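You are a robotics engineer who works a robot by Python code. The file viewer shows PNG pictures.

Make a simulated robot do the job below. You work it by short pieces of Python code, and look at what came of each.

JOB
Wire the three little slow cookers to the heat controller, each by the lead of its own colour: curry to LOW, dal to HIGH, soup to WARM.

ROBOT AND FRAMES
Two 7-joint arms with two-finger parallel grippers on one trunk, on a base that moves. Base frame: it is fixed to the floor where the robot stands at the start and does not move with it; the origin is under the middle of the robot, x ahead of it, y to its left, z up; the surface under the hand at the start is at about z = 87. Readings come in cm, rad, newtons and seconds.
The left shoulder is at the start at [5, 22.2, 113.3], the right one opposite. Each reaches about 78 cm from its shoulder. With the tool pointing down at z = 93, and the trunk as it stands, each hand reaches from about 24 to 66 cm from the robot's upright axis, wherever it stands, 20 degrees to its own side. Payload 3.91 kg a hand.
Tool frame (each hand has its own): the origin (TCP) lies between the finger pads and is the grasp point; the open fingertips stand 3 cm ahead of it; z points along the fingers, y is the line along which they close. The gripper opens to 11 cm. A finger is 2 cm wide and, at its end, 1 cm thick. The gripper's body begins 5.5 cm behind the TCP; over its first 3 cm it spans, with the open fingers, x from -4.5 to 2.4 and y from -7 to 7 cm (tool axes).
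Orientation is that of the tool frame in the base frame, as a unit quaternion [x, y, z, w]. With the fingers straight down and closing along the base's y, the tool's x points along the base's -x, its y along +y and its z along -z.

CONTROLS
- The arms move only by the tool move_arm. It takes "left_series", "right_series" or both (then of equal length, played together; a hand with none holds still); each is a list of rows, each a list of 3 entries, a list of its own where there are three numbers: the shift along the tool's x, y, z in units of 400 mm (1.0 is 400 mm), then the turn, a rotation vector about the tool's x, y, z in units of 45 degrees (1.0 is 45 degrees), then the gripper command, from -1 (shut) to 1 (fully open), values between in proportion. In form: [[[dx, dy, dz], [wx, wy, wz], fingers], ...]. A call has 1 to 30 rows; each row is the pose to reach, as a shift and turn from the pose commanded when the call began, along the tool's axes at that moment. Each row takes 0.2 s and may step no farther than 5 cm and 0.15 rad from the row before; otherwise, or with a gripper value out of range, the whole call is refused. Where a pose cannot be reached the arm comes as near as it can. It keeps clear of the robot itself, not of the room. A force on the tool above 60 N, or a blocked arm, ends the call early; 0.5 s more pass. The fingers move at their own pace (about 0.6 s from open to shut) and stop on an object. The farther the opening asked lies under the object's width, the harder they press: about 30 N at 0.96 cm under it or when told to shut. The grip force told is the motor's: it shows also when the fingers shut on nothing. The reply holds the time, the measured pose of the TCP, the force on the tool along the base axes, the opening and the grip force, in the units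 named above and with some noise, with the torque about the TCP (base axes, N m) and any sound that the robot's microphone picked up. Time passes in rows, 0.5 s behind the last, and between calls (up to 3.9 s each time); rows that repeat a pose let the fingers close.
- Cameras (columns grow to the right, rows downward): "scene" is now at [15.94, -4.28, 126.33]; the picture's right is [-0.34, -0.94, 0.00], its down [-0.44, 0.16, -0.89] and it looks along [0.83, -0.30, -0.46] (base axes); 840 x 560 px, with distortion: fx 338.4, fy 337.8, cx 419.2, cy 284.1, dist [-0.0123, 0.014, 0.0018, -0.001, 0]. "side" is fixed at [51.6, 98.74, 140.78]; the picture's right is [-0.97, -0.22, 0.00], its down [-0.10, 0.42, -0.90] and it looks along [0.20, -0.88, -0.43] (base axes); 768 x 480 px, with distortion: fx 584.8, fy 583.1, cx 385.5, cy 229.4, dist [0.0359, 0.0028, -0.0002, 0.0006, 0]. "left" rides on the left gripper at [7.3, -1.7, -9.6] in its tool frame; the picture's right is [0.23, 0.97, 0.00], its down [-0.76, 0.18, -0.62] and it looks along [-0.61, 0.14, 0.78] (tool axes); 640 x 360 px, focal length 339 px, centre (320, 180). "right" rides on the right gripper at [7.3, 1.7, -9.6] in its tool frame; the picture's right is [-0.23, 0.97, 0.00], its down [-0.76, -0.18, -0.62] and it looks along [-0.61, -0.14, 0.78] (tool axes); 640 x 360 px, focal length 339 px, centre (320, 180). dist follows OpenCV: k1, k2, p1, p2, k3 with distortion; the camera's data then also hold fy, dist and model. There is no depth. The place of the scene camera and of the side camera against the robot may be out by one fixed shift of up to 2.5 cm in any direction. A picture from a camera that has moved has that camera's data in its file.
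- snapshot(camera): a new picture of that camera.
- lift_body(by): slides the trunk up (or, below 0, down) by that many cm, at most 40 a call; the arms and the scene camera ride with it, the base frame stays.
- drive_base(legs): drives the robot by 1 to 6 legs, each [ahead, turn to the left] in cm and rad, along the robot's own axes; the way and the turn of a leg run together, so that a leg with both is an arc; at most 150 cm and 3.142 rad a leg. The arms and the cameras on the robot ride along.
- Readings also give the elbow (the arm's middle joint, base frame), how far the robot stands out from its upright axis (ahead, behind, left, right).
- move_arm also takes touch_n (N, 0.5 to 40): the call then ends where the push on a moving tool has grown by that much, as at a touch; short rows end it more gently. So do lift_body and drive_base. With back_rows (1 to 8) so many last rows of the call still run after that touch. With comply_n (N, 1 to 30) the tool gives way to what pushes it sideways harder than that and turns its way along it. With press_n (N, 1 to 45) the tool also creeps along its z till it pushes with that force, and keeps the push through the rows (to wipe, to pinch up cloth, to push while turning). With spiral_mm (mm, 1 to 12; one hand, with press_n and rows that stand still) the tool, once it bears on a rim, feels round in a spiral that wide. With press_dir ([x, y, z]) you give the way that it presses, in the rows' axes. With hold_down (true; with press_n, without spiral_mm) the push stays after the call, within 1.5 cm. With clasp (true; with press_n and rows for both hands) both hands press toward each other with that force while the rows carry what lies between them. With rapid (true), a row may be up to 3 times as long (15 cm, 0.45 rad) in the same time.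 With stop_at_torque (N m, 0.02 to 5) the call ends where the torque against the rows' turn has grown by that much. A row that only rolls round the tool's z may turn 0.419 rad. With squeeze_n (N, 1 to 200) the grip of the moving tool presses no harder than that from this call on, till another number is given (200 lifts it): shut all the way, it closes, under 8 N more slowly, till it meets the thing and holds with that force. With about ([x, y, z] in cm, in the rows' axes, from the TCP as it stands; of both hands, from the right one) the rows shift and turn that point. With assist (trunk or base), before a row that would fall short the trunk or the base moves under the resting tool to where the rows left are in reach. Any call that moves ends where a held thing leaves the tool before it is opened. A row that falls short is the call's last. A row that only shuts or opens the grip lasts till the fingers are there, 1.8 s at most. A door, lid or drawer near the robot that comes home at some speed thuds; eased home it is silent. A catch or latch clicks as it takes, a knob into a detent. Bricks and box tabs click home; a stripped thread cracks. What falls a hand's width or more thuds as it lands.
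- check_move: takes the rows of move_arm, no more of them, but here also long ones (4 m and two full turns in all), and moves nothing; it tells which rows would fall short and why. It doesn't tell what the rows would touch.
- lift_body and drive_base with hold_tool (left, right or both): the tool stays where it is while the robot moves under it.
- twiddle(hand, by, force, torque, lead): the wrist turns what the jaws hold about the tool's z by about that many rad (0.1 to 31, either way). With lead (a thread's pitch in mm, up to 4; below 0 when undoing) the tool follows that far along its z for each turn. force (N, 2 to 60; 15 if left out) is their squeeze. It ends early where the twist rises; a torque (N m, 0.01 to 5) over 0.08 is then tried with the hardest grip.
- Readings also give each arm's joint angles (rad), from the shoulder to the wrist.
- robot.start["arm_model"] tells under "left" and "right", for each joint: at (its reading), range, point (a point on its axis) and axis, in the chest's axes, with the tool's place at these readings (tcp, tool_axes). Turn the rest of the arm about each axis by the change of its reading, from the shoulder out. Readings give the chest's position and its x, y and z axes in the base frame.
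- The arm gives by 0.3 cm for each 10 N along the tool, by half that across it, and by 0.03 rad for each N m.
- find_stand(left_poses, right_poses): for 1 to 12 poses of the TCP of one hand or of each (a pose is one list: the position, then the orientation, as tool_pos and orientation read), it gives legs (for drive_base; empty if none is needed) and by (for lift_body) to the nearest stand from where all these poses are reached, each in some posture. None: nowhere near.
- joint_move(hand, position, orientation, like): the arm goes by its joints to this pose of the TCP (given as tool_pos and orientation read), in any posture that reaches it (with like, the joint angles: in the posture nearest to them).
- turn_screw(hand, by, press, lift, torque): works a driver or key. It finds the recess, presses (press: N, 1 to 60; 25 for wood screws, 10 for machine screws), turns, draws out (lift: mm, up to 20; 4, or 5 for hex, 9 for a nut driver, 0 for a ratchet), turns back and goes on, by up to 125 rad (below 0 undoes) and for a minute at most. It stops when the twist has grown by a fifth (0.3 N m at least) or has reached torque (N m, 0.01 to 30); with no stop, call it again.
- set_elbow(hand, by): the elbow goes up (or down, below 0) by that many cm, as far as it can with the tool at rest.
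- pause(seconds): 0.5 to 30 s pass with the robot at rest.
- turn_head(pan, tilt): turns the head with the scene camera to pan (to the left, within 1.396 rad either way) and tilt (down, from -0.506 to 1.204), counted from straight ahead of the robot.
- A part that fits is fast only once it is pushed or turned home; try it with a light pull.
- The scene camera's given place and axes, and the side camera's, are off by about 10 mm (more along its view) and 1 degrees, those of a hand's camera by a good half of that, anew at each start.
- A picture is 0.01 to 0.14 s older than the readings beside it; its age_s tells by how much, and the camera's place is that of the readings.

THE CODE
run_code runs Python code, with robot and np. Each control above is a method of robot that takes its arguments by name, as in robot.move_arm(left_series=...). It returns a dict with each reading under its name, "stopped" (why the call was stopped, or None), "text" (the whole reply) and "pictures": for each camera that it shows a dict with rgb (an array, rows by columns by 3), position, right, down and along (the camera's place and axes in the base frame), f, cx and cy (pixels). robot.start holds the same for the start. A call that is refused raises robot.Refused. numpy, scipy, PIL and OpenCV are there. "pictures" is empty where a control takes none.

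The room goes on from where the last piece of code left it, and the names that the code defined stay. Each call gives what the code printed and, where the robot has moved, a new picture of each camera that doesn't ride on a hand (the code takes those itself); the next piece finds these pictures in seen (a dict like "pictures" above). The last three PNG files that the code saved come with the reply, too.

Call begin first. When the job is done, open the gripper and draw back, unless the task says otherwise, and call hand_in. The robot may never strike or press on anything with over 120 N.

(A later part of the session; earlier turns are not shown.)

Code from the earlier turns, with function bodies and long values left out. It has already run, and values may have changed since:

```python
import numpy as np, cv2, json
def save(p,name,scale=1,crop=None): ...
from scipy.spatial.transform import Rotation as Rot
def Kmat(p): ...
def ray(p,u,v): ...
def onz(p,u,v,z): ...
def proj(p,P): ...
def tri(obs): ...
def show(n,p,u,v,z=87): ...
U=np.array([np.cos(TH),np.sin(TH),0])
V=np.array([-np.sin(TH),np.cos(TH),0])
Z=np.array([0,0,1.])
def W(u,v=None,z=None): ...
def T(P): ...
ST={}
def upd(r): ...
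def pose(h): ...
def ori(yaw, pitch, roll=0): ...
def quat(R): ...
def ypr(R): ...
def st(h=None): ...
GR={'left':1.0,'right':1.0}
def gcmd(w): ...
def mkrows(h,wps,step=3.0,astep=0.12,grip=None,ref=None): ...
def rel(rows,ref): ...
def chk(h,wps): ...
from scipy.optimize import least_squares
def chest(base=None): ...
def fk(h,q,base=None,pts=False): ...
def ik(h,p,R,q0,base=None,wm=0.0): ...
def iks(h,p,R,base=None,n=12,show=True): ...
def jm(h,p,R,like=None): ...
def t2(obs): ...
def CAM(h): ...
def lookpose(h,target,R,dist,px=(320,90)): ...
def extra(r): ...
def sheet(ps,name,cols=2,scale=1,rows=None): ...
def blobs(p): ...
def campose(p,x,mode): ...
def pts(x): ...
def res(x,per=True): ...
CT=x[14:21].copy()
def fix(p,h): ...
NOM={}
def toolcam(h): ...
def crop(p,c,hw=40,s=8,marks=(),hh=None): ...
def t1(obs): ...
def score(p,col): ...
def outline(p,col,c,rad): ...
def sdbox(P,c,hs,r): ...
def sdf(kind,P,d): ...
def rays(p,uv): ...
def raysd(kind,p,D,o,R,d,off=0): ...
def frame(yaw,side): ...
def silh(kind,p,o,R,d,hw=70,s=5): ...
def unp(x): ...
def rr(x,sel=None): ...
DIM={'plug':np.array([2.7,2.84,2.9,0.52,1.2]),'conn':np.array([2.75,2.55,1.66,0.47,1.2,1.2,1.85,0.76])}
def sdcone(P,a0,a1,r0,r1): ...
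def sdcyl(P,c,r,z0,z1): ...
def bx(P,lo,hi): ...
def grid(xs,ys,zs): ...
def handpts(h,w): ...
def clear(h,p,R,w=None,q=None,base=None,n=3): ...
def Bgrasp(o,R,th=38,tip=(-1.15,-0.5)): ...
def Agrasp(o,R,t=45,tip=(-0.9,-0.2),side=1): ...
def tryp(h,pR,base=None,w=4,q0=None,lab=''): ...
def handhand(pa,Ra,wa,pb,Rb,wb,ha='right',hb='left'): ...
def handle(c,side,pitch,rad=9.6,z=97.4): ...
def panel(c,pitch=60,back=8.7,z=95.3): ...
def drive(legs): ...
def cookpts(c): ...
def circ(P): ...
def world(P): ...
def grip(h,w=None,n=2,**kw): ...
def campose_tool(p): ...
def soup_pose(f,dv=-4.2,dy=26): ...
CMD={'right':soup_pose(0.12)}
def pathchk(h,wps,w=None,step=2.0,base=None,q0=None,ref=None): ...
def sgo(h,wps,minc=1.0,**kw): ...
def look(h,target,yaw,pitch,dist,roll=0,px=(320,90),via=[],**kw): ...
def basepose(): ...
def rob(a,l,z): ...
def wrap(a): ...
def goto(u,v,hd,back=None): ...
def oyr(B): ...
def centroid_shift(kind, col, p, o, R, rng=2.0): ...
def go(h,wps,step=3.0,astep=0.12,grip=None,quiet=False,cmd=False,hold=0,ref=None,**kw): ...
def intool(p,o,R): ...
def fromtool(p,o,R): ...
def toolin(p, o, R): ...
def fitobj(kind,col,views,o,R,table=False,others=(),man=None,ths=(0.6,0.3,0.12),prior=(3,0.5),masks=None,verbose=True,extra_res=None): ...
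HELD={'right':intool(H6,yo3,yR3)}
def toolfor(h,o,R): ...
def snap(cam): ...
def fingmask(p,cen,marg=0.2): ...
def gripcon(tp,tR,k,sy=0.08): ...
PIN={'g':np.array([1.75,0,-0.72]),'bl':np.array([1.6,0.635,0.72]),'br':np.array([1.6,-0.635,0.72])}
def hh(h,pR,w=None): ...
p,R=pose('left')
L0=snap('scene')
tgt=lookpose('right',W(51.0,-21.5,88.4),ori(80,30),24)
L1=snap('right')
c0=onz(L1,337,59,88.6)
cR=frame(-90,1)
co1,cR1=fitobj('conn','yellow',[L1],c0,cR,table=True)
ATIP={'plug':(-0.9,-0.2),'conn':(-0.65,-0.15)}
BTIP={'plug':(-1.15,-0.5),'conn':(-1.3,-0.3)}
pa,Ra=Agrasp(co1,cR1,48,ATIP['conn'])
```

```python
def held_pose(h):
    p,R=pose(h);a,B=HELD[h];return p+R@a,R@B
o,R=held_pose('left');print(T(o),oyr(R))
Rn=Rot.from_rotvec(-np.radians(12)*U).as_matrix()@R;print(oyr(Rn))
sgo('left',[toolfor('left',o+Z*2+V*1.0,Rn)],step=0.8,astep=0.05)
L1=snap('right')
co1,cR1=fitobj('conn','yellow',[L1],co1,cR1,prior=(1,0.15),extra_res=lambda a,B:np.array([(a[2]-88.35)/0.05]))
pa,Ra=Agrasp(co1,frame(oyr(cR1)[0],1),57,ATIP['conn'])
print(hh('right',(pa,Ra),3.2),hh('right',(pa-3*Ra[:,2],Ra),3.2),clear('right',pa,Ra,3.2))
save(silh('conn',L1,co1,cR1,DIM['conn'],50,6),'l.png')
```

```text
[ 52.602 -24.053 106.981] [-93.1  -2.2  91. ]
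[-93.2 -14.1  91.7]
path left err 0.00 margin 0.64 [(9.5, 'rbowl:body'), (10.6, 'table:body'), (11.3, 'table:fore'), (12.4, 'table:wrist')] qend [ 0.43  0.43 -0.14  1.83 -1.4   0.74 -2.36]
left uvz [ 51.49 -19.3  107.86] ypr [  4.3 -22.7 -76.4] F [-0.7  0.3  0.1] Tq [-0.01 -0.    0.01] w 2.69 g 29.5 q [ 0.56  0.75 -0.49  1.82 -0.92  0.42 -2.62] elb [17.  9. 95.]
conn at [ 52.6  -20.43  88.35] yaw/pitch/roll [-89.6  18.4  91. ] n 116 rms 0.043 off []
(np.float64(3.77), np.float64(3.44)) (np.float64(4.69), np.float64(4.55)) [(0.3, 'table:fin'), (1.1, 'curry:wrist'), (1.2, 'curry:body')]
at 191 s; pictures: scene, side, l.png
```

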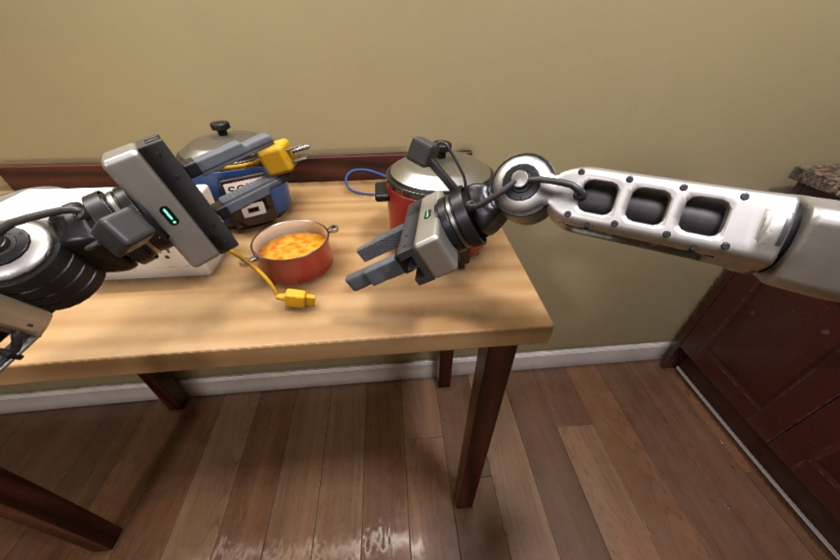

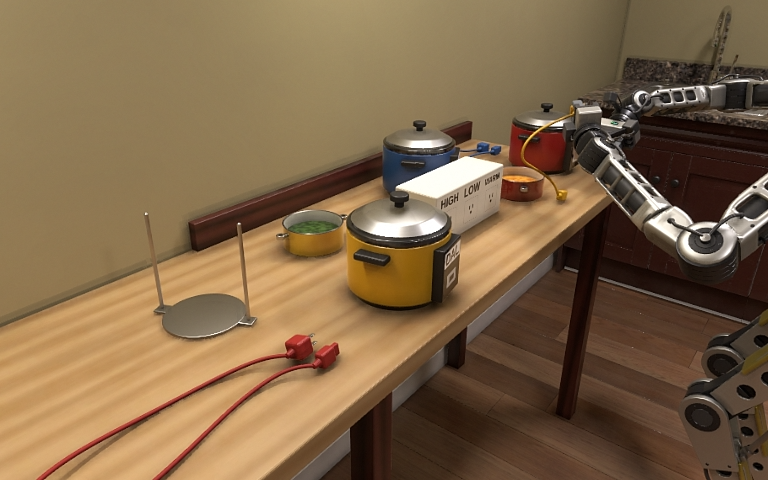

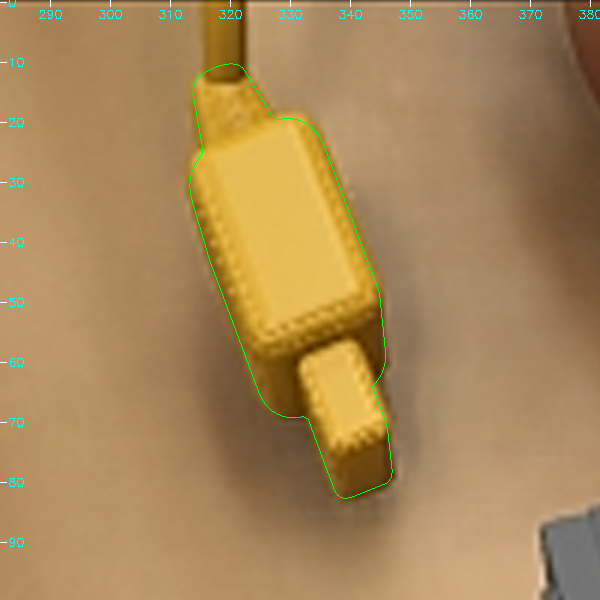

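```python
def Atarget(o,R,t,kind,dyaw=0):
    return Agrasp(o,frame(oyr(R)[0]+dyaw,1),t,ATIP[kind])
pa,Ra=Atarget(co1,cR1,55,'conn',-5)
pre=(pa-3.5*Ra[:,2]+Z*0.5,Ra)
pathchk('right',[pre,(pa,Ra)],w=3.4)
go('right',[pre],ref=campose_tool(L1),grip=gcmd(3.4),step=1.2,touch_n=4)
robot.pause(seconds=0.5);L2=snap('right')
co2,cR2=fitobj('conn','yellow',[L2,L1],co1,cR1,prior=(1,0.2))
sheet([silh('conn',p,co2,cR2,DIM['conn'],60,5) for p in(L1,L2)],'l.png')
```

```text
path right err 0.00 margin 0.60 [(0.0, 'curry:body'), (0.3, 'table:fin'), (2.3, 'table:body'), (2.7, 'curry:fore')] qend [ 1.19  0.2  -1.34  1.12 -1.27  0.81 -0.91]
right uvz [ 52.15 -25.06  92.27] ypr [85.4 35.   0. ] F [ 0.3 -0.9  0.2] Tq [-0.02  0.02  0.  ] w 3.38 g 0.0 q [ 1.3   0.32 -1.47  1.24 -1.12  0.76 -0.9 ] elb [ 32. -62. 106.]
conn at [ 52.56 -20.38  88.42] yaw/pitch/roll [-90.   20.3  90.2] n 255 rms 0.068 off [-0.01  0.04  0.04]
at 195 s; pictures: scene, side, l.png
```

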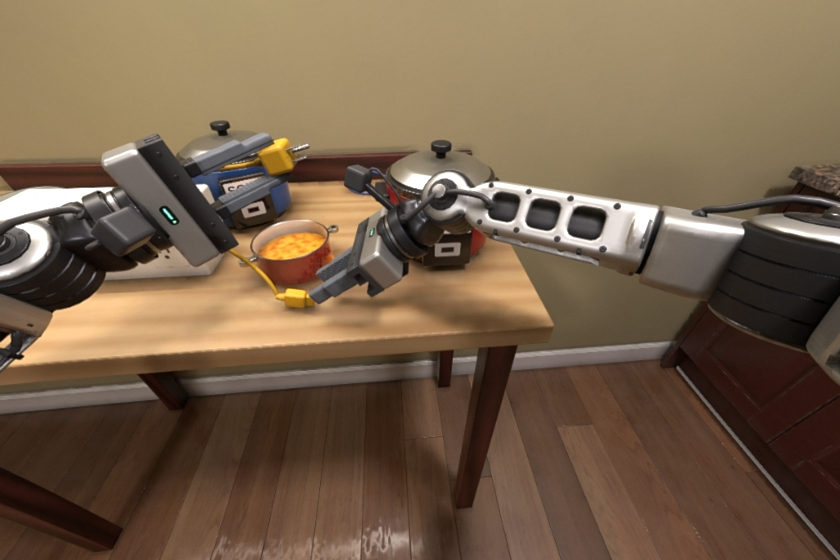

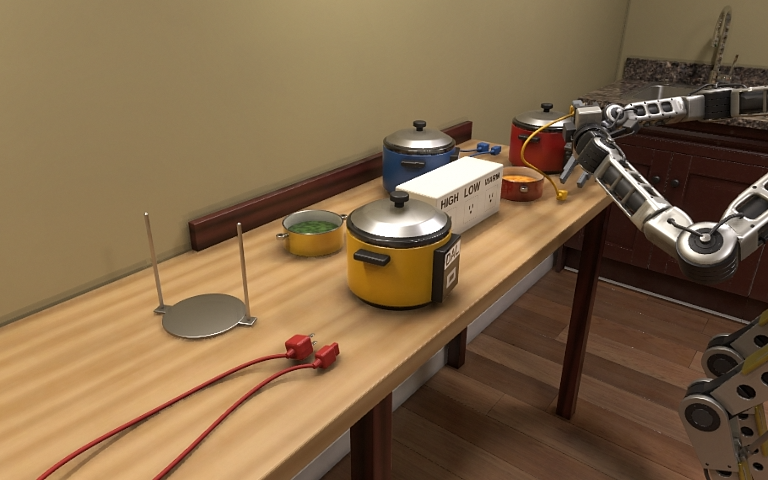

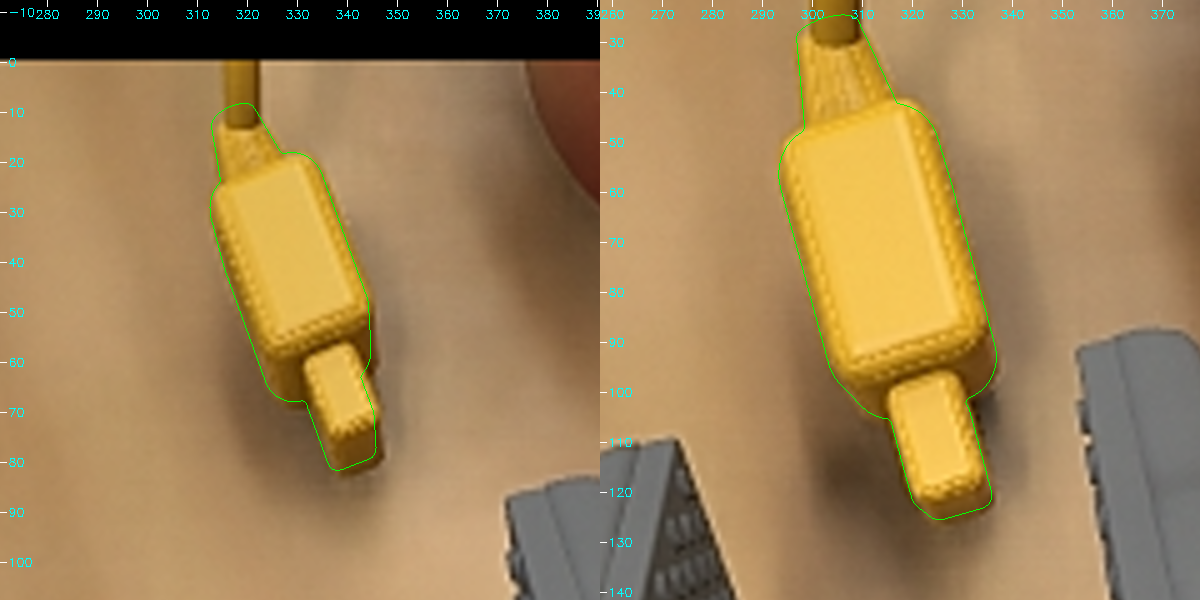

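```python
p,R=pose('left');go('left',[(p-Z*1.6+V*0.5,R)],step=0.5)
L3=snap('right')
co3,cR3=fitobj('conn','yellow',[L3],co2,frame(-90,1)@Rot.from_euler('z',-8,degrees=True).as_matrix(),prior=(1,0.2),extra_res=lambda a,B:np.array([(a[2]-88.35)/0.05]))
pa,Ra=Atarget(co3,cR3,55,'conn',-4)
print(hh('right',(pa,Ra),3.2),clear('right',pa,Ra,3.2))
L0=snap('scene')
sheet([silh('conn',L3,co3,cR3,DIM['conn'],60,5),crop(L0,(297,295),30,10)],'l.png')
```

```text
left uvz [ 51.66 -18.78 106.37] ypr [  4.6 -22.9 -76.4] F [ 0.5  0.1 -0.3] Tq [-0.01  0.02  0.03] w 2.69 g 29.6 q [ 0.51  0.72 -0.45  1.8  -0.9   0.46 -2.68] elb [16.  9. 94.]
conn at [ 52.54 -20.05  88.34] yaw/pitch/roll [-90.2   6.3  89.6] n 138 rms 0.039 off []
(np.float64(2.25), np.float64(1.99)) [(0.3, 'table:fin'), (2.1, 'curry:body'), (2.3, 'table:body')]
at 196 s; pictures: scene, side, l.png
```

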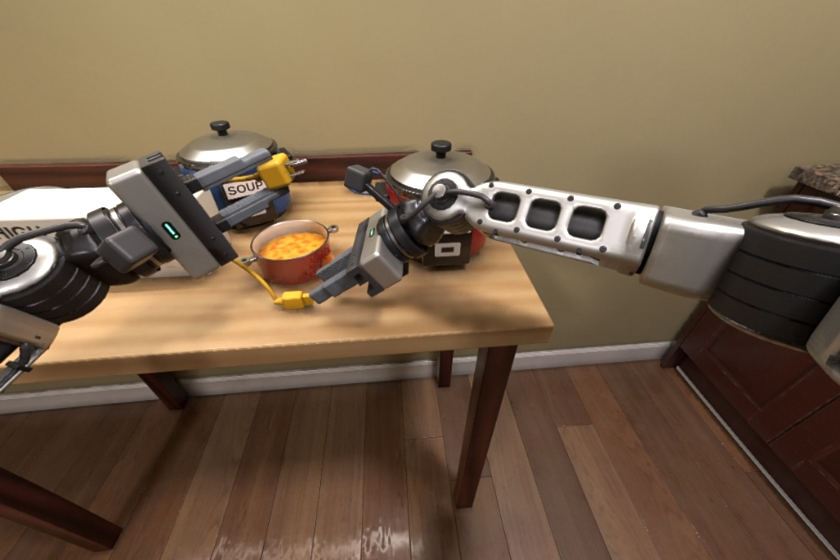

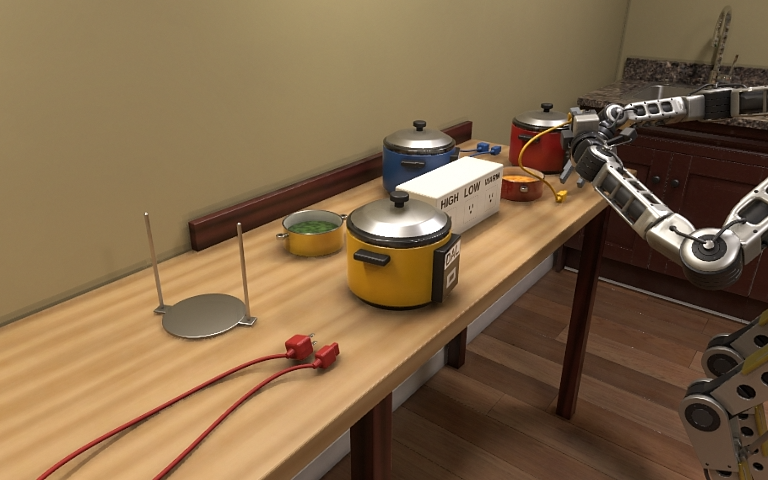

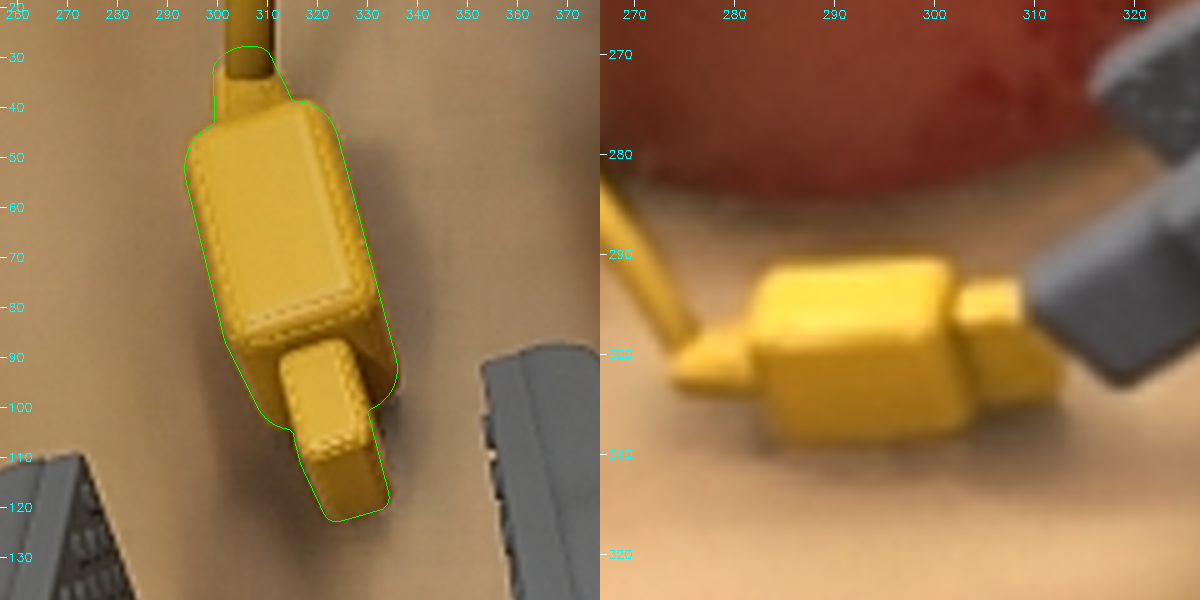

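```python
r=go('right',[(pa,Ra)],ref=campose_tool(L3),step=0.6,touch_n=3)
L4=snap('right')
if not r['stopped']:
    grip('right',None,3);st('right');L5=snap('right')
    p,R=pose('right');go('right',[(p+Z*1.0-U*0.7,R)],step=0.7);L6=snap('right')
    co4,cR4=fitobj('conn','yellow',[L6],co3+Z-U*0.7,cR3,prior=(0.3,0.1),extra_res=gripcon(*campose_tool(L6),2),masks=[fingmask(L6,co3+Z)])
    HELD['right']=intool(L6,co4,cR4);print(toolin(L6,co4,cR4))
    sheet([crop(L4,(320,120),70,4),crop(L5,(320,120),70,4),silh('conn',L6,co4,cR4,DIM['conn'],70,4)],'h.png',3)
```

```text
right uvz [ 52.42 -21.83  90.  ] ypr [85.4 35.   0. ] F [ 0.5 -0.2  0.3] Tq [0.04 0.02 0.01] w 3.38 g 0.0 q [ 1.26  0.2  -1.47  1.11 -1.13  0.74 -0.94] elb [ 32. -59. 104.]
right uvz [ 52.42 -21.86  90.02] ypr [85.4 35.   0. ] F [-0.4  0.6  0.4] Tq [ 0.04 -0.01 -0.02] w 1.6 g 30.3 q [ 1.26  0.2  -1.47  1.11 -1.13  0.74 -0.94] elb [ 32. -59. 104.]
right uvz [ 51.85 -21.92  90.86] ypr [85.4 35.   0. ] F [-0.2 -0.5  0. ] Tq [ 0.02  0.01 -0.01] w 1.6 g 30.2 q [ 1.28  0.23 -1.48  1.18 -1.14  0.72 -0.89] elb [ 32. -60. 105.]
conn at [ 51.87 -20.17  89.52] yaw/pitch/roll [-94.9  -1.2  89.9] n 141 rms 0.071 off []
(array([-0.674, -0.384,  0.17 ]), array([[-0.555, -0.004, -0.832],
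       [ 0.832,  0.002, -0.555],
       [ 0.004, -1.   ,  0.003]]))
at 200 s; pictures: scene, side, h.png
```

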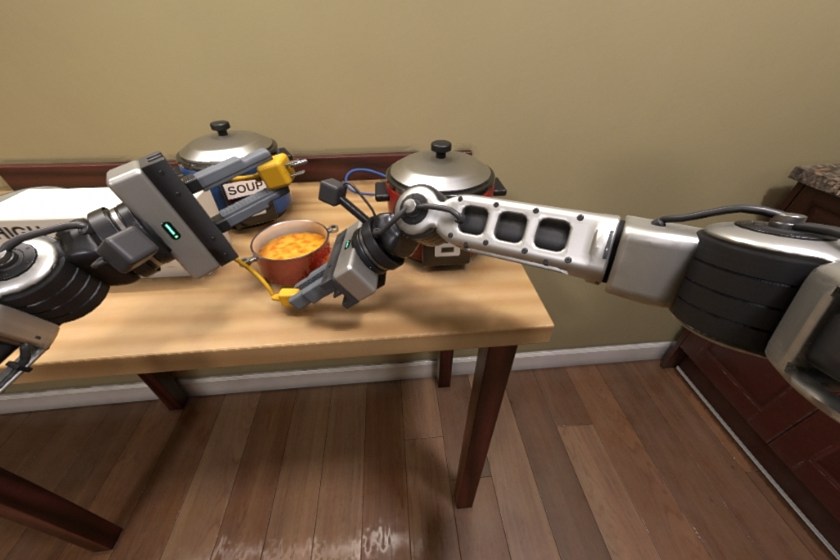

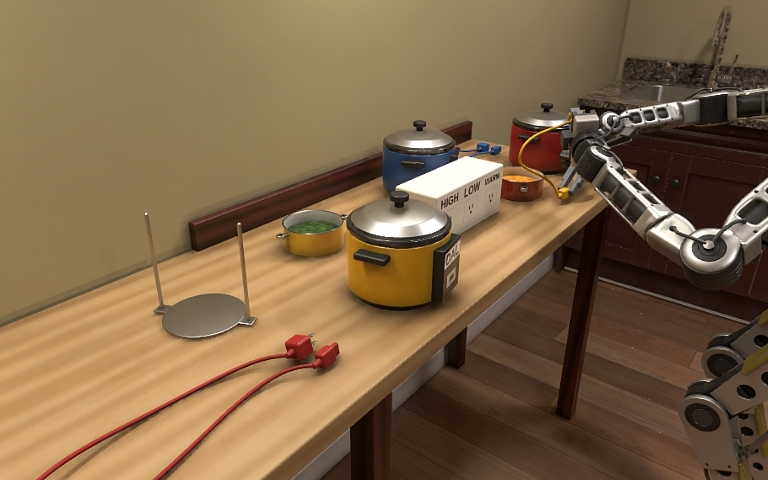

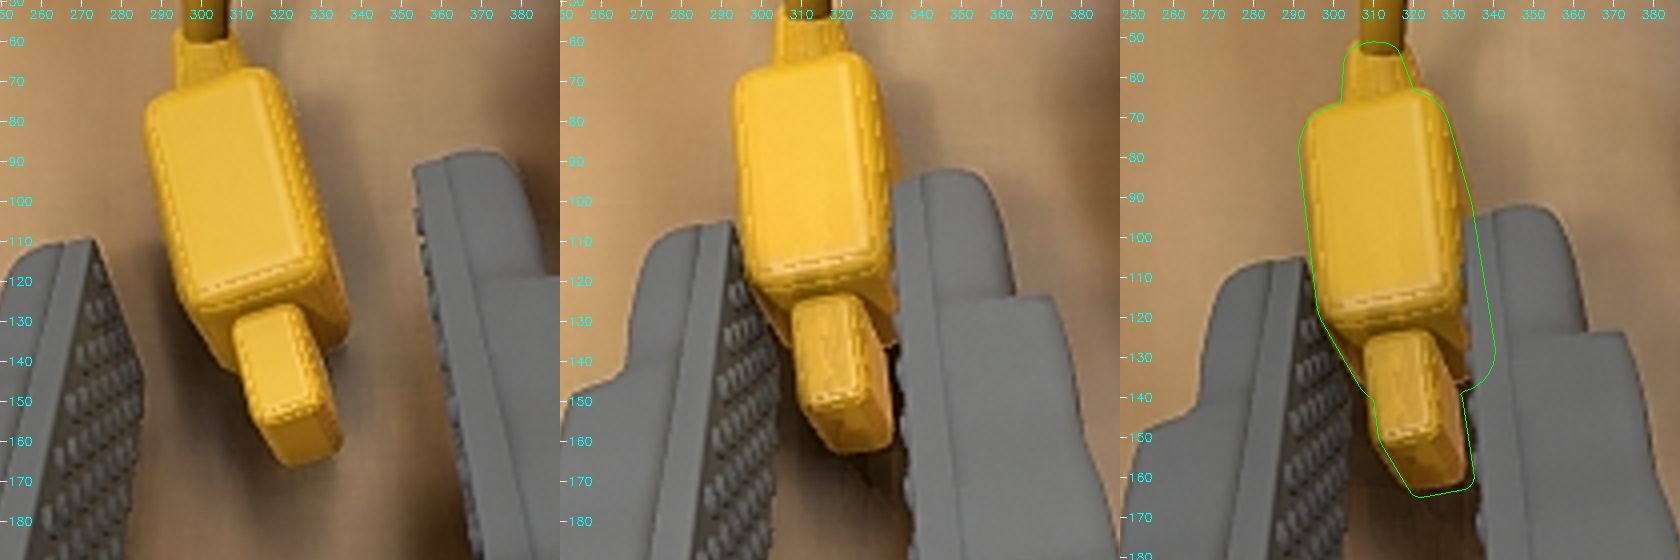

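```python
def tail(h,pR=None):
    p,R=pose(h) if pR is None else pR;a,B=HELD[h];return p+R@(a-3.85*B[:,0])
def jpath(h,q1,n=8,q0=None):
    q0=np.array(ST[h+'_joint angles']) if q0 is None else q0;o='left' if h=='right' else 'right'
    for s in np.linspace(0,1,n):
        q=q0+(q1-q0)*s;p,R=fk(h,q)
        print(T(p).round(0),ypr(R),clear(h,p,R,None,q,n=1),hh(h,(p,R)),'ends %.0f'%np.linalg.norm(tail(h,(p,R))-tail(o)) if len(HELD)==2 else '')
p,R=pose('left');sgo('left',[(p+V*7+Z*2,R)],step=1.2)
p,R=pose('right');sgo('right',[(p-U*3+Z*3+V*1,R),(p-U*4+Z*9+V*0,R)],step=1.2,minc=0.8)
tl=toolfor('left',W(53,-3,107),frame(-15,0))
q1=tryp('left',tl,q0=np.array([1.6,0.9,-1.6,1.9,0.7,-1.1,-1.9]))
jpath('left',q1)
```

```text
path left err 0.00 margin 0.55 [(9.2, 'ctrl:body'), (9.5, 'rbowl:body'), (9.6, 'table:body'), (10.7, 'table:fore')] qend [ 0.42  0.42  0.1   1.74 -1.32  0.99 -2.42]
left uvz [ 51.61 -11.78 108.09] ypr [  4.2 -23.2 -76. ] F [-0.4 -0.6 -1. ] Tq [-0.05  0.03 -0.01] w 2.69 g 29.9 q [ 0.46  0.81 -0.27  1.74 -0.78  0.64 -2.71] elb [15. 11. 95.]
path right err 0.00 margin 0.63 [(2.2, 'table:fin'), (2.7, 'curry:body'), (4.2, 'table:body'), (5.1, 'curry:fore')] qend [ 1.35  0.32 -1.35  1.47 -1.37  0.82 -0.51]
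right uvz [ 47.97 -22.04  99.92] ypr [85.4 35.   0. ] F [-0.4 -0.2 -0.5] Tq [-0.04 -0.02  0.04] w 1.6 g 30.1 q [ 1.49  0.34 -1.54  1.47 -1.19  0.69 -0.57] elb [ 33. -63. 111.]
 left [ 49.4  -2.2 108.2] [-15.4  36.7  -0.1] q [ 1.56  1.37 -1.33  2.05  1.26 -0.93 -2.62] err 0.00 m 0.38 elb [ 12.  18. 114.] [(11.9, 'ctrl:fin'), (18.3, 'rbowl:fin'), (18.5, 'table:fin')]
[ 52. -12. 108.] [  4.2 -23.3 -75.9] [(9.2, 'ctrl:body')] (np.float64(8.41), np.float64(8.41)) ends 12
[ 53. -12. 114.] [ -4.1 -28.2 -63.7] [(11.9, 'ctrl:body')] (np.float64(8.3), np.float64(8.24)) ends 17
[ 54. -12. 118.] [-12.  -25.8 -52.3] [(14.8, 'ctrl:body')] (np.float64(10.63), np.float64(9.86)) ends 21
[ 55. -11. 120.] [-17.7 -19.4 -41.3] [(16.9, 'ctrl:body')] (np.float64(12.58), np.float64(10.15)) ends 23
[ 56.  -9. 119.] [-20.8  -9.7 -30.4] [(17.6, 'ctrl:body')] (np.float64(14.17), np.float64(11.28)) ends 23
[ 56.  -7. 116.] [-21.1   3.4 -19.8] [(17.6, 'ctrl:body')] (np.float64(14.84), np.float64(12.61)) ends 21
[ 54.  -4. 113.] [-19.1  19.3  -9.6] [(13.5, 'ctrl:fin')] (np.float64(14.77), np.float64(14.12)) ends 19
[ 49.  -2. 108.] [-15.4  36.7  -0.1] [(12.0, 'ctrl:fin')] (np.float64(15.73), np.float64(15.88)) ends 17
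at 204 s; pictures: scene, side
```

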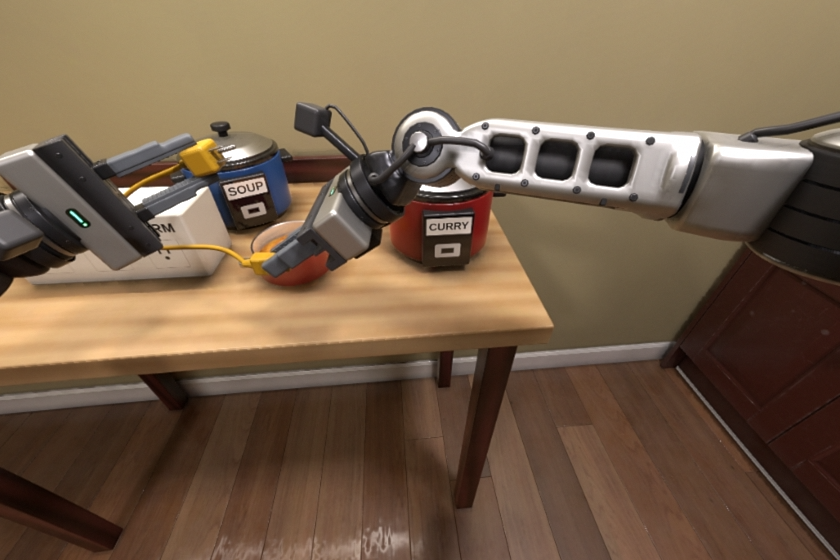

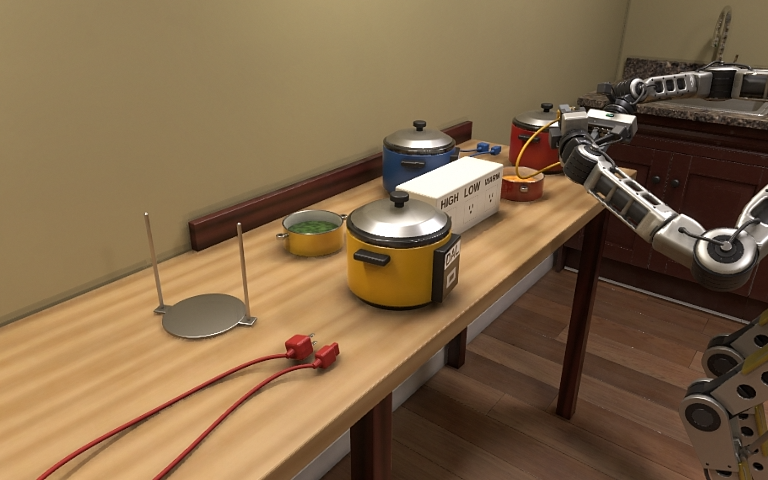

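```python
def jhops(h,q1,n=2):
    q0=np.array(ST[h+'_joint angles'])
    for s in np.linspace(0,1,n+1)[1:]:
        q=q0+(q1-q0)*s;r=jm(h,*fk(h,q),q)
        if r['stopped']: break
    return r
jhops('left',q1,3)
M1=snap('left');save(M1,'m.png',2,(0,0,640,260))
```

```text
>> None []
left uvz [ 54.3  -11.61 119.17] ypr [-14.  -24.1 -48.5] F [-0.6 -0.4 -1.1] Tq [ 0.02  0.04 -0.01] w 2.66 g 30.5 q [ 0.82  0.97 -0.6   1.84 -0.28  0.11 -2.51] elb [ 17.  13. 102.]
>> None []
left uvz [ 56.05  -7.3  117.46] ypr [-21.4  -1.1 -23.3] F [ 0.6  0.4 -1.1] Tq [-0.01  0.   -0.02] w 2.66 g 30.1 q [ 1.3   1.2  -1.12  1.94  0.5  -0.39 -2.54] elb [ 16.  17. 111.]
>> None []
left uvz [ 49.27  -2.08 108.27] ypr [-15.6  36.6   0. ] F [-0.2  0.9  0.1] Tq [0.   0.   0.01] w 2.66 g 30.5 q [ 1.45  1.36 -1.22  2.05  1.25 -0.95 -2.64] elb [ 12.  18. 113.]
at 209 s; pictures: scene, side, m.png
```

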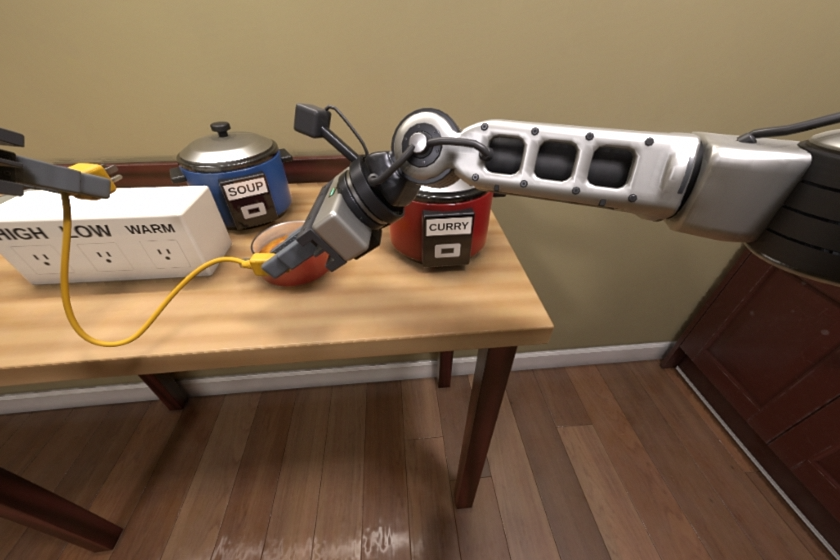

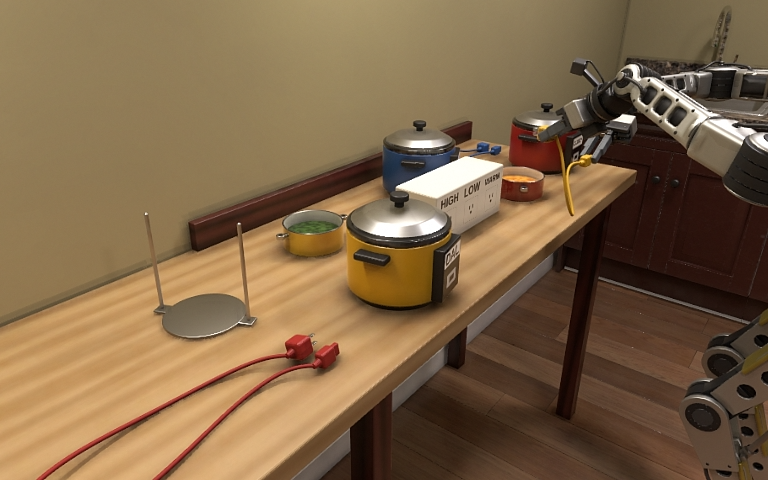

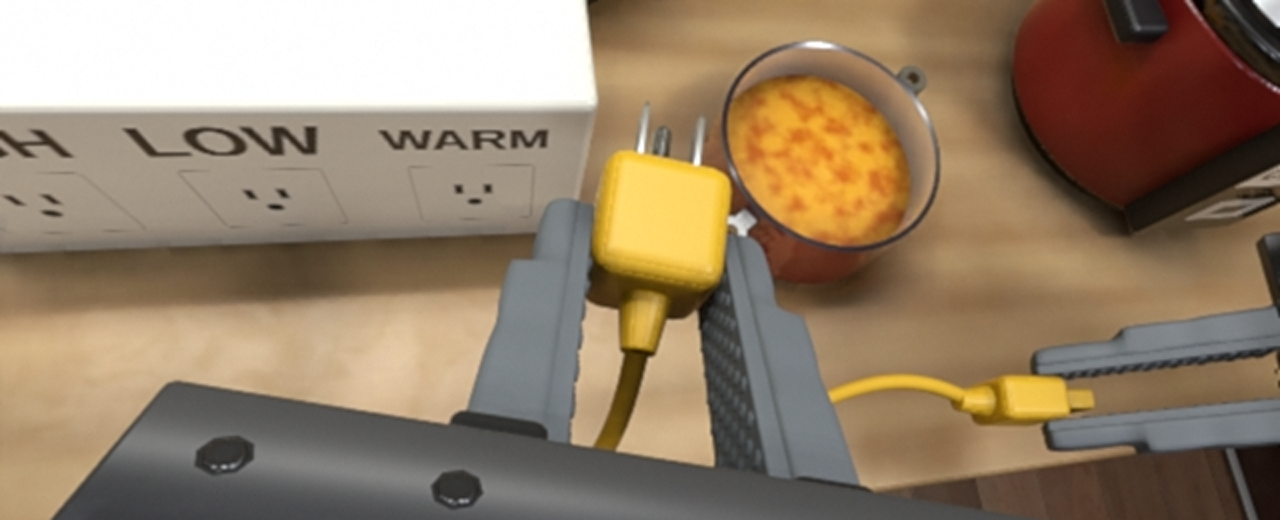

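```python
def go2(wl,wr,step=2.0,astep=0.1,minc=1.0,**kw):
    if minc is not None:
        for h,w in(('left',wl),('right',wr)):
            c,e,q=pathchk(h,[w]);assert c>=minc and e<0.5
    refs={h:pose(h) for h in('left','right')};tg={'left':wl,'right':wr}
    n=max(len(mkrows(h,[tg[h]],step,astep)) for h in tg);rows={}
    for h in tg:
        p0,R0=refs[h];rv=Rot.from_matrix(R0.T@tg[h][1]).as_rotvec()
        rows[h]=[(p0+(tg[h][0]-p0)*i/n,R0@Rot.from_rotvec(rv*i/n).as_matrix(),GR[h]) for i in range(1,n+1)]
    for k in range(0,n,30):
        r=upd(robot.move_arm(**{h+'_series':rel(rows[h][k:k+30],refs[h]) for h in tg},**kw));e=extra(r)
        if e or r['stopped']: print('>>',r['stopped'],e)
        if r['stopped']: break
        for h in tg: refs[h]=CMD[h]=rows[h][k:k+30][-1][:2]
    st();return r
go2((W(49,-17,114),ori(-5,37)),(W(45,-37,108),ori(80,35)))
goto(2,3,0,back=False);st()
```

```text
path left err 0.00 margin 0.38 [(12.6, 'ctrl:fin'), (18.2, 'rbowl:fin'), (19.3, 'table:fin'), (20.0, 'ctrl:body')] qend [ 1.93  0.86 -1.54  2.09  1.07 -1.34 -1.93]
path right err 0.00 margin 0.68 [(7.4, 'curry:body'), (11.0, 'rbowl:fin'), (11.1, 'table:fin'), (11.6, 'curry:wrist')] qend [ 1.43  0.8  -1.21  1.84 -1.22  0.96 -0.44]
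left uvz [ 49.35 -17.01 113.99] ypr [-4.8 37.  -0.2] F [ 0.6  0.3 -0.7] Tq [-0.05 -0.01 -0.03] w 2.66 g 29.8 q [ 1.69  0.82 -1.27  2.08  0.99 -1.48 -2.02] elb [ 25.  10. 116.]
right uvz [ 44.81 -36.96 108.  ] ypr [80.3 35.3 -0.3] F [-1.1  0.2 -1.3] Tq [-0.01  0.05  0.02] w 1.6 g 29.7 q [ 1.6   0.83 -1.43  1.84 -1.09  0.85 -0.51] elb [ 26. -76. 115.]
base uv [ -1.1 -32.6] hd 0.2 chest z 113.49 out [53.7, 29.3, 49.3, 49.3] t 211.6
base [ 2.6  3.2 -1. ]
left uvz [ 53.48  17.51 114.02] ypr [-6.2 36.9 -0.3] F [-0.1 -0.2 -0.1] Tq [ 0.04 -0.02  0.02] w 2.66 g 30.3 q [ 1.69  0.82 -1.27  2.08  0.98 -1.48 -2.02] elb [ 30.  46. 117.]
right uvz [ 48.62  -2.19 107.95] ypr [78.6 34.8  0. ] F [ 0.2  0.8 -0.1] Tq [0.   0.   0.04] w 1.59 g 30.1 q [ 1.6   0.83 -1.43  1.84 -1.09  0.84 -0.51] elb [ 28. -41. 114.]
base uv [2.6 3.2] hd -1.0 chest z 113.52 out [53.8, 29.3, 49.3, 49.4] t 221.0
at 221 s; pictures: scene, side
```

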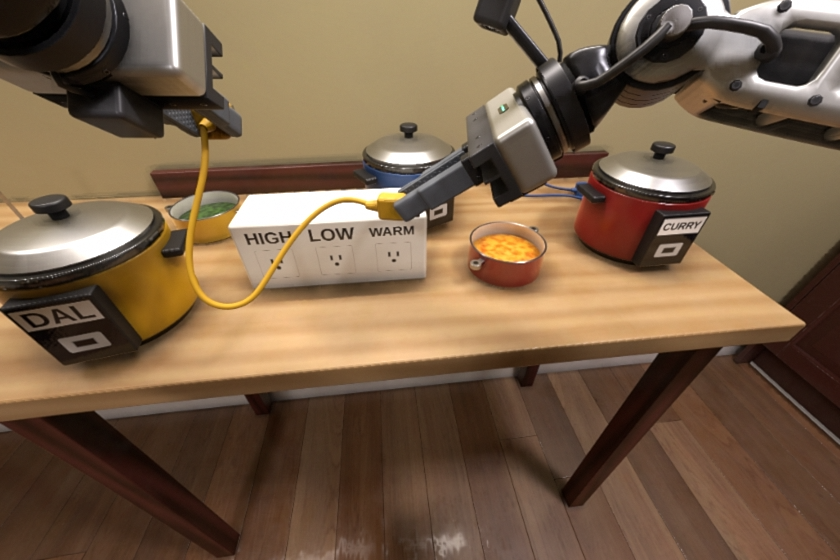

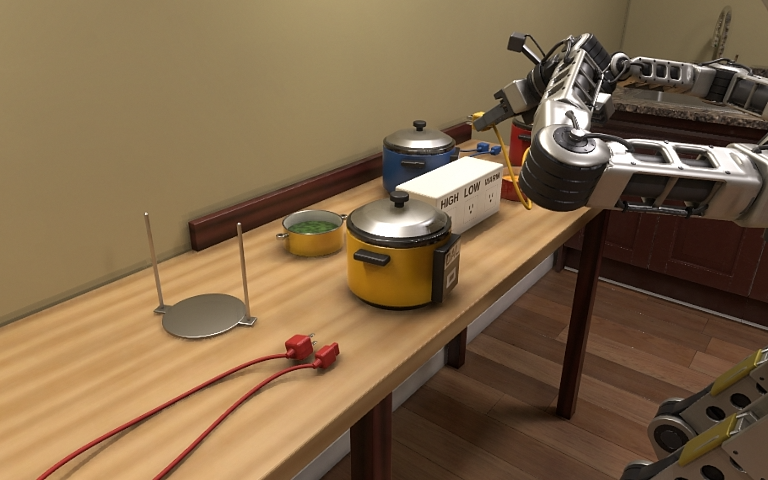

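```python
SOCK={'HIGH':18.15,'LOW':9.75,'WARM':1.35}
so=W(61.15,SOCK['HIGH'],91.95);sR=frame(0,0)
tl=toolfor('left',so-4*U,sR);tl0=toolfor('left',so,sR)
tryp('left',tl,w=2.7,q0=np.array(ST['left_joint angles']));tryp('left',tl0,w=2.7,q0=np.array(ST['left_joint angles']))
for yaw,pit,d,px in[(80,10,24,(420,50)),(70,8,24,(420,50)),(90,10,24,(430,50)),(85,15,26,(430,45))]:
    tr=lookpose('right',so-1.5*U,ori(yaw,pit),d,px)
    tryp('right',tr,w=1.6,q0=np.array(ST['right_joint angles']));print(handhand(*tr,1.6,*tl,2.7),np.linalg.norm(tail('right',tr)-tail('left',tl)),T(tr[0]+tr[1]@NOM['right'][0]))
```

```text
left [53.4 18.  93.2] [-0.4 36.7 -0.1] q [ 1.21  0.82 -1.49  2.11  0.35 -1.33 -1.71] err 0.00 m 0.40 elb [ 29.  45. 106.] [(3.5, 'table:fin'), (4.7, 'ctrl:fin'), (5.5, 'dal:body')]
 left [57.4 18.  93.2] [-0.4 36.7 -0.1] q [ 1.24  0.77 -1.48  1.95  0.39 -1.24 -1.77] err 0.00 m 0.56 elb [ 30.  44. 106.] [(0.7, 'ctrl:fin'), (2.3, 'dal:body'), (3.5, 'table:fin')]
 right [51.3  7.2 95.1] [80. 10. -0.] q [ 0.88  0.5  -1.1   1.56 -1.05  0.57 -1.13] err 0.00 m 0.90 elb [ 28. -32.  97.] [(3.8, 'ctrl:body'), (4.5, 'table:body'), (5.8, 'table:fore')]
(np.float64(1.68), np.float64(1.49)) 6.838316770278145 [ 51.545  -1.118 103.91 ]
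 right [49.5  8.8 94.6] [70.  8.  0.] q [ 0.95  0.56 -1.32  1.74 -1.35  0.17 -0.76] err 0.00 m 0.77 elb [ 29. -34.  99.] [(3.8, 'table:body'), (5.3, 'table:wrist'), (5.4, 'table:fore')]
(np.float64(0.22), np.float64(0.19)) 5.982559164986227 [ 48.184   0.201 103.191]
 right [52.7  6.1 95.1] [90. 10.  0.] q [ 0.96  0.43 -1.08  1.33 -0.85  0.86 -1.36] err 0.00 m 0.84 elb [ 30. -31.  98.] [(1.4, 'ctrl:body'), (4.0, 'rbowl:fore'), (4.0, 'rbowl:wrist')]
(np.float64(2.76), np.float64(2.75)) 7.630285513286093 [ 54.431  -2.059 103.963]
 right [51.1  5.4 97. ] [85. 15.  0.] q [ 0.99  0.55 -1.12  1.56 -1.03  0.72 -1.08] err 0.00 m 0.95 elb [ 29. -34. 100.] [(3.5, 'ctrl:body'), (6.7, 'rbowl:body'), (7.0, 'table:body')]
(np.float64(2.38), np.float64(2.35)) 9.15469387923222 [ 52.167  -2.122 106.557]
at 221 s; pictures: none, as the robot has not moved
```

```python
tr=lookpose('right',so-1.5*U,ori(80,12),29,(420,48))
print(handhand(*tr,1.6,*tl,2.7))
go2((tl[0]+Z*8-U*2,tl[1]),(tr[0]+Z*5,tr[1]))
go2(tl,tr,step=1.5)
robot.pause(seconds=0.7);N1=snap('left');N2=snap('right')
sheet([N1,N2],'n.png',1,2,260)
```

```text
(np.float64(4.29), np.float64(4.26))
path left err 0.00 margin 0.27 [(7.0, 'ctrl:fin'), (7.0, 'dal:fin'), (9.2, 'dal:body'), (11.5, 'table:fin')] qend [ 1.57  0.86 -1.61  2.24  0.62 -1.41 -1.66]
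path right err 0.00 margin 0.67 [(5.9, 'ctrl:body'), (9.8, 'ctrl:fin'), (11.2, 'rbowl:body'), (12.6, 'table:body')] qend [ 1.01  0.66 -1.04  1.78 -1.15  0.63 -0.82]
left uvz [ 51.27  17.98 101.26] ypr [-0.4 36.7 -0.2] F [ 0.4  0.4 -0.8] Tq [0.   0.   0.01] w 2.66 g 29.6 q [ 1.42  0.86 -1.44  2.24  0.59 -1.47 -1.74] elb [ 29.  46. 110.]
right uvz [ 49.61   3.44 102.92] ypr [79.9 11.9 -0. ] F [-1.1 -0.1 -0.9] Tq [-0.06  0.01  0.07] w 1.59 g 29.9 q [ 1.15  0.72 -1.25  1.78 -0.95  0.51 -0.94] elb [ 29. -38. 105.]
base uv [2.6 3.2] hd -0.9 chest z 113.52 out [51.7, 29.3, 49.6, 47.2] t 223.2
path left err 0.00 margin 0.29 [(3.5, 'table:fin'), (4.7, 'ctrl:fin'), (5.5, 'dal:body'), (5.7, 'table:body')] qend [ 1.22  0.82 -1.49  2.11  0.35 -1.33 -1.71]
path right err 0.00 margin 0.75 [(5.6, 'ctrl:body'), (7.4, 'rbowl:body'), (7.6, 'table:body'), (9.1, 'ctrl:fin')] qend [ 0.89  0.64 -1.04  1.73 -1.12  0.62 -0.98]
left uvz [53.48 18.13 93.07] ypr [-0.4 36.8 -0.2] F [ 0.9 -0.7  0.1] Tq [ 0.02 -0.   -0.02] w 2.66 g 29.8 q [ 1.26  0.83 -1.55  2.11  0.36 -1.32 -1.68] elb [ 29.  46. 107.]
right uvz [49.59  3.42 97.93] ypr [79.9 12.2 -0. ] F [-0.3  0.2 -1.7] Tq [-0.08  0.07  0.02] w 1.59 g 29.8 q [ 1.02  0.69 -1.22  1.73 -0.94  0.52 -1.08] elb [ 28. -37. 101.]
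base uv [2.6 3.2] hd -0.9 chest z 113.52 out [53.7, 29.3, 48.7, 46.7] t 225.5
at 226 s; pictures: scene, side, n.png
```

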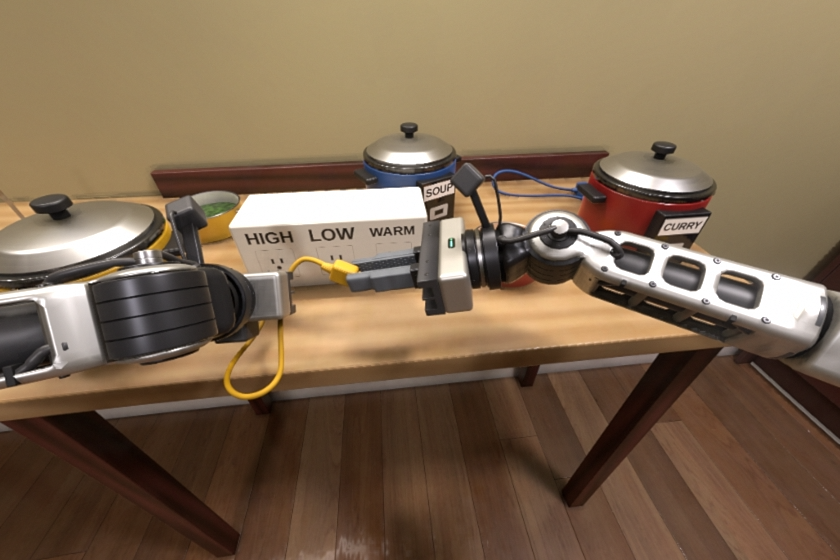

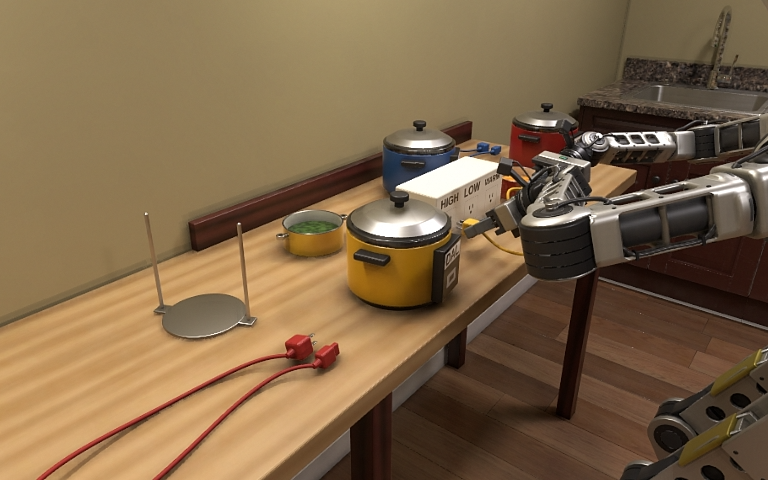

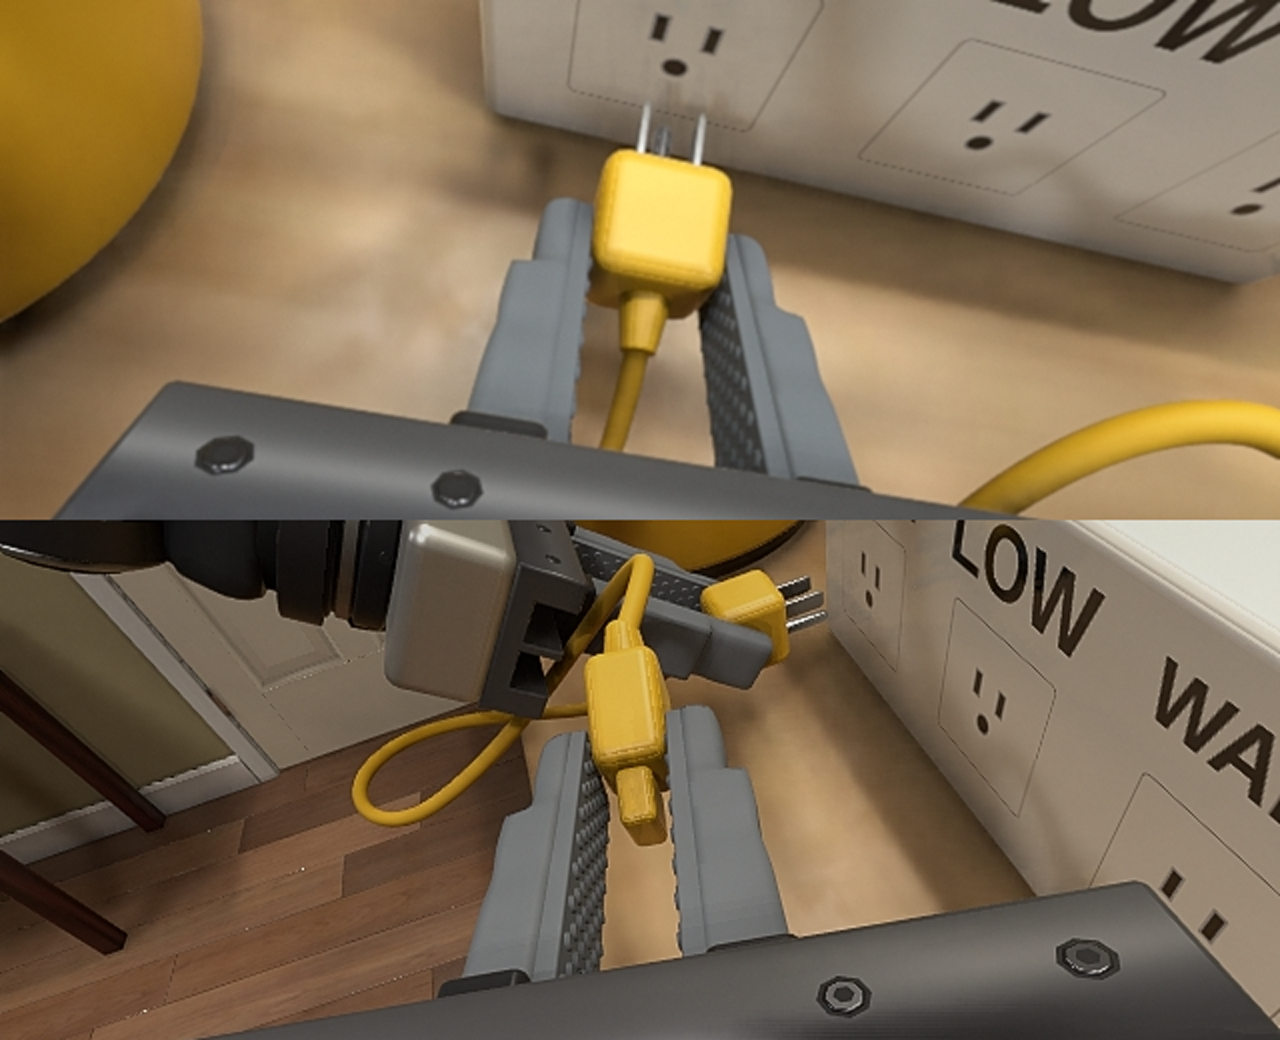

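```python
def shifted(p,d,rv=None):
    q=dict(p);q['position']=p['position']+d
    if rv is not None:
        Rr=Rot.from_rotvec(rv).as_matrix()
        for k in('right','down','along'): q[k]=Rr@p[k]
    return q
def tie_sock(p,which=(0,1,2),rad=7,verbose=True):
    P=pts(CT);b=blobs(p);x=np.zeros(6)
    ids=[i for i in range(9) if i//3 in which]
    for rr_ in(rad,3):
        q=shifted(p,x[:3],x[3:]);e=proj(q,P[ids]);prs=[]
        for i,ee in zip(ids,e):
            d=np.linalg.norm(b-ee,axis=1)
            if d.min()<rr_ and 3<ee[0]<636 and 3<ee[1]<250: prs.append((i,b[d.argmin()]))
        f=lambda x:np.r_[((proj(shifted(p,x[:3],x[3:]),P[[i for i,_ in prs]])-np.array([a for _,a in prs]))/0.2).ravel(),x[:3]/0.5,x[3:]/0.006]
        s=least_squares(f,x,loss='soft_l1');x=s.x
    if verbose: print('tie',[i for i,_ in prs],'shift',T(x[:3]).round(2),'rot',np.degrees(T(x[3:])).round(2),'px %.2f'%(0.2*s.fun[:-6].std()))
    return shifted(p,x[:3],x[3:])
N1t,N2t=tie_sock(N1),tie_sock(N2)
o,R=fromtool(N1,*HELD['left']);print(T(o),oyr(R))
def pinview(ps,o,R,name,hw=45,s=10,sock=0):
    P=np.vstack([[o+R@PIN[k] for k in PIN],pts(CT)[3*sock:3*sock+3]])
    sheet([crop(p,proj(p,P).mean(0),hw,s,proj(p,P)) for p in ps],name)
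pinview([N1t,N2t],o+N1t['position']-N1['position'],R,'n.png')
```

```text
tie [0, 1, 2, 3, 4, 5, 6, 7] shift [ 0.03 -0.05  0.13] rot [-0.15 -0.03  0.58] px 0.55
tie [0, 1, 2, 3, 4, 5] shift [ 0.34 -0.43  0.1 ] rot [-0.21 -0.07  0.51] px 0.04
[57.223 18.258 91.877] [0.  0.  0.1]
at 226 s; pictures: n.png
```

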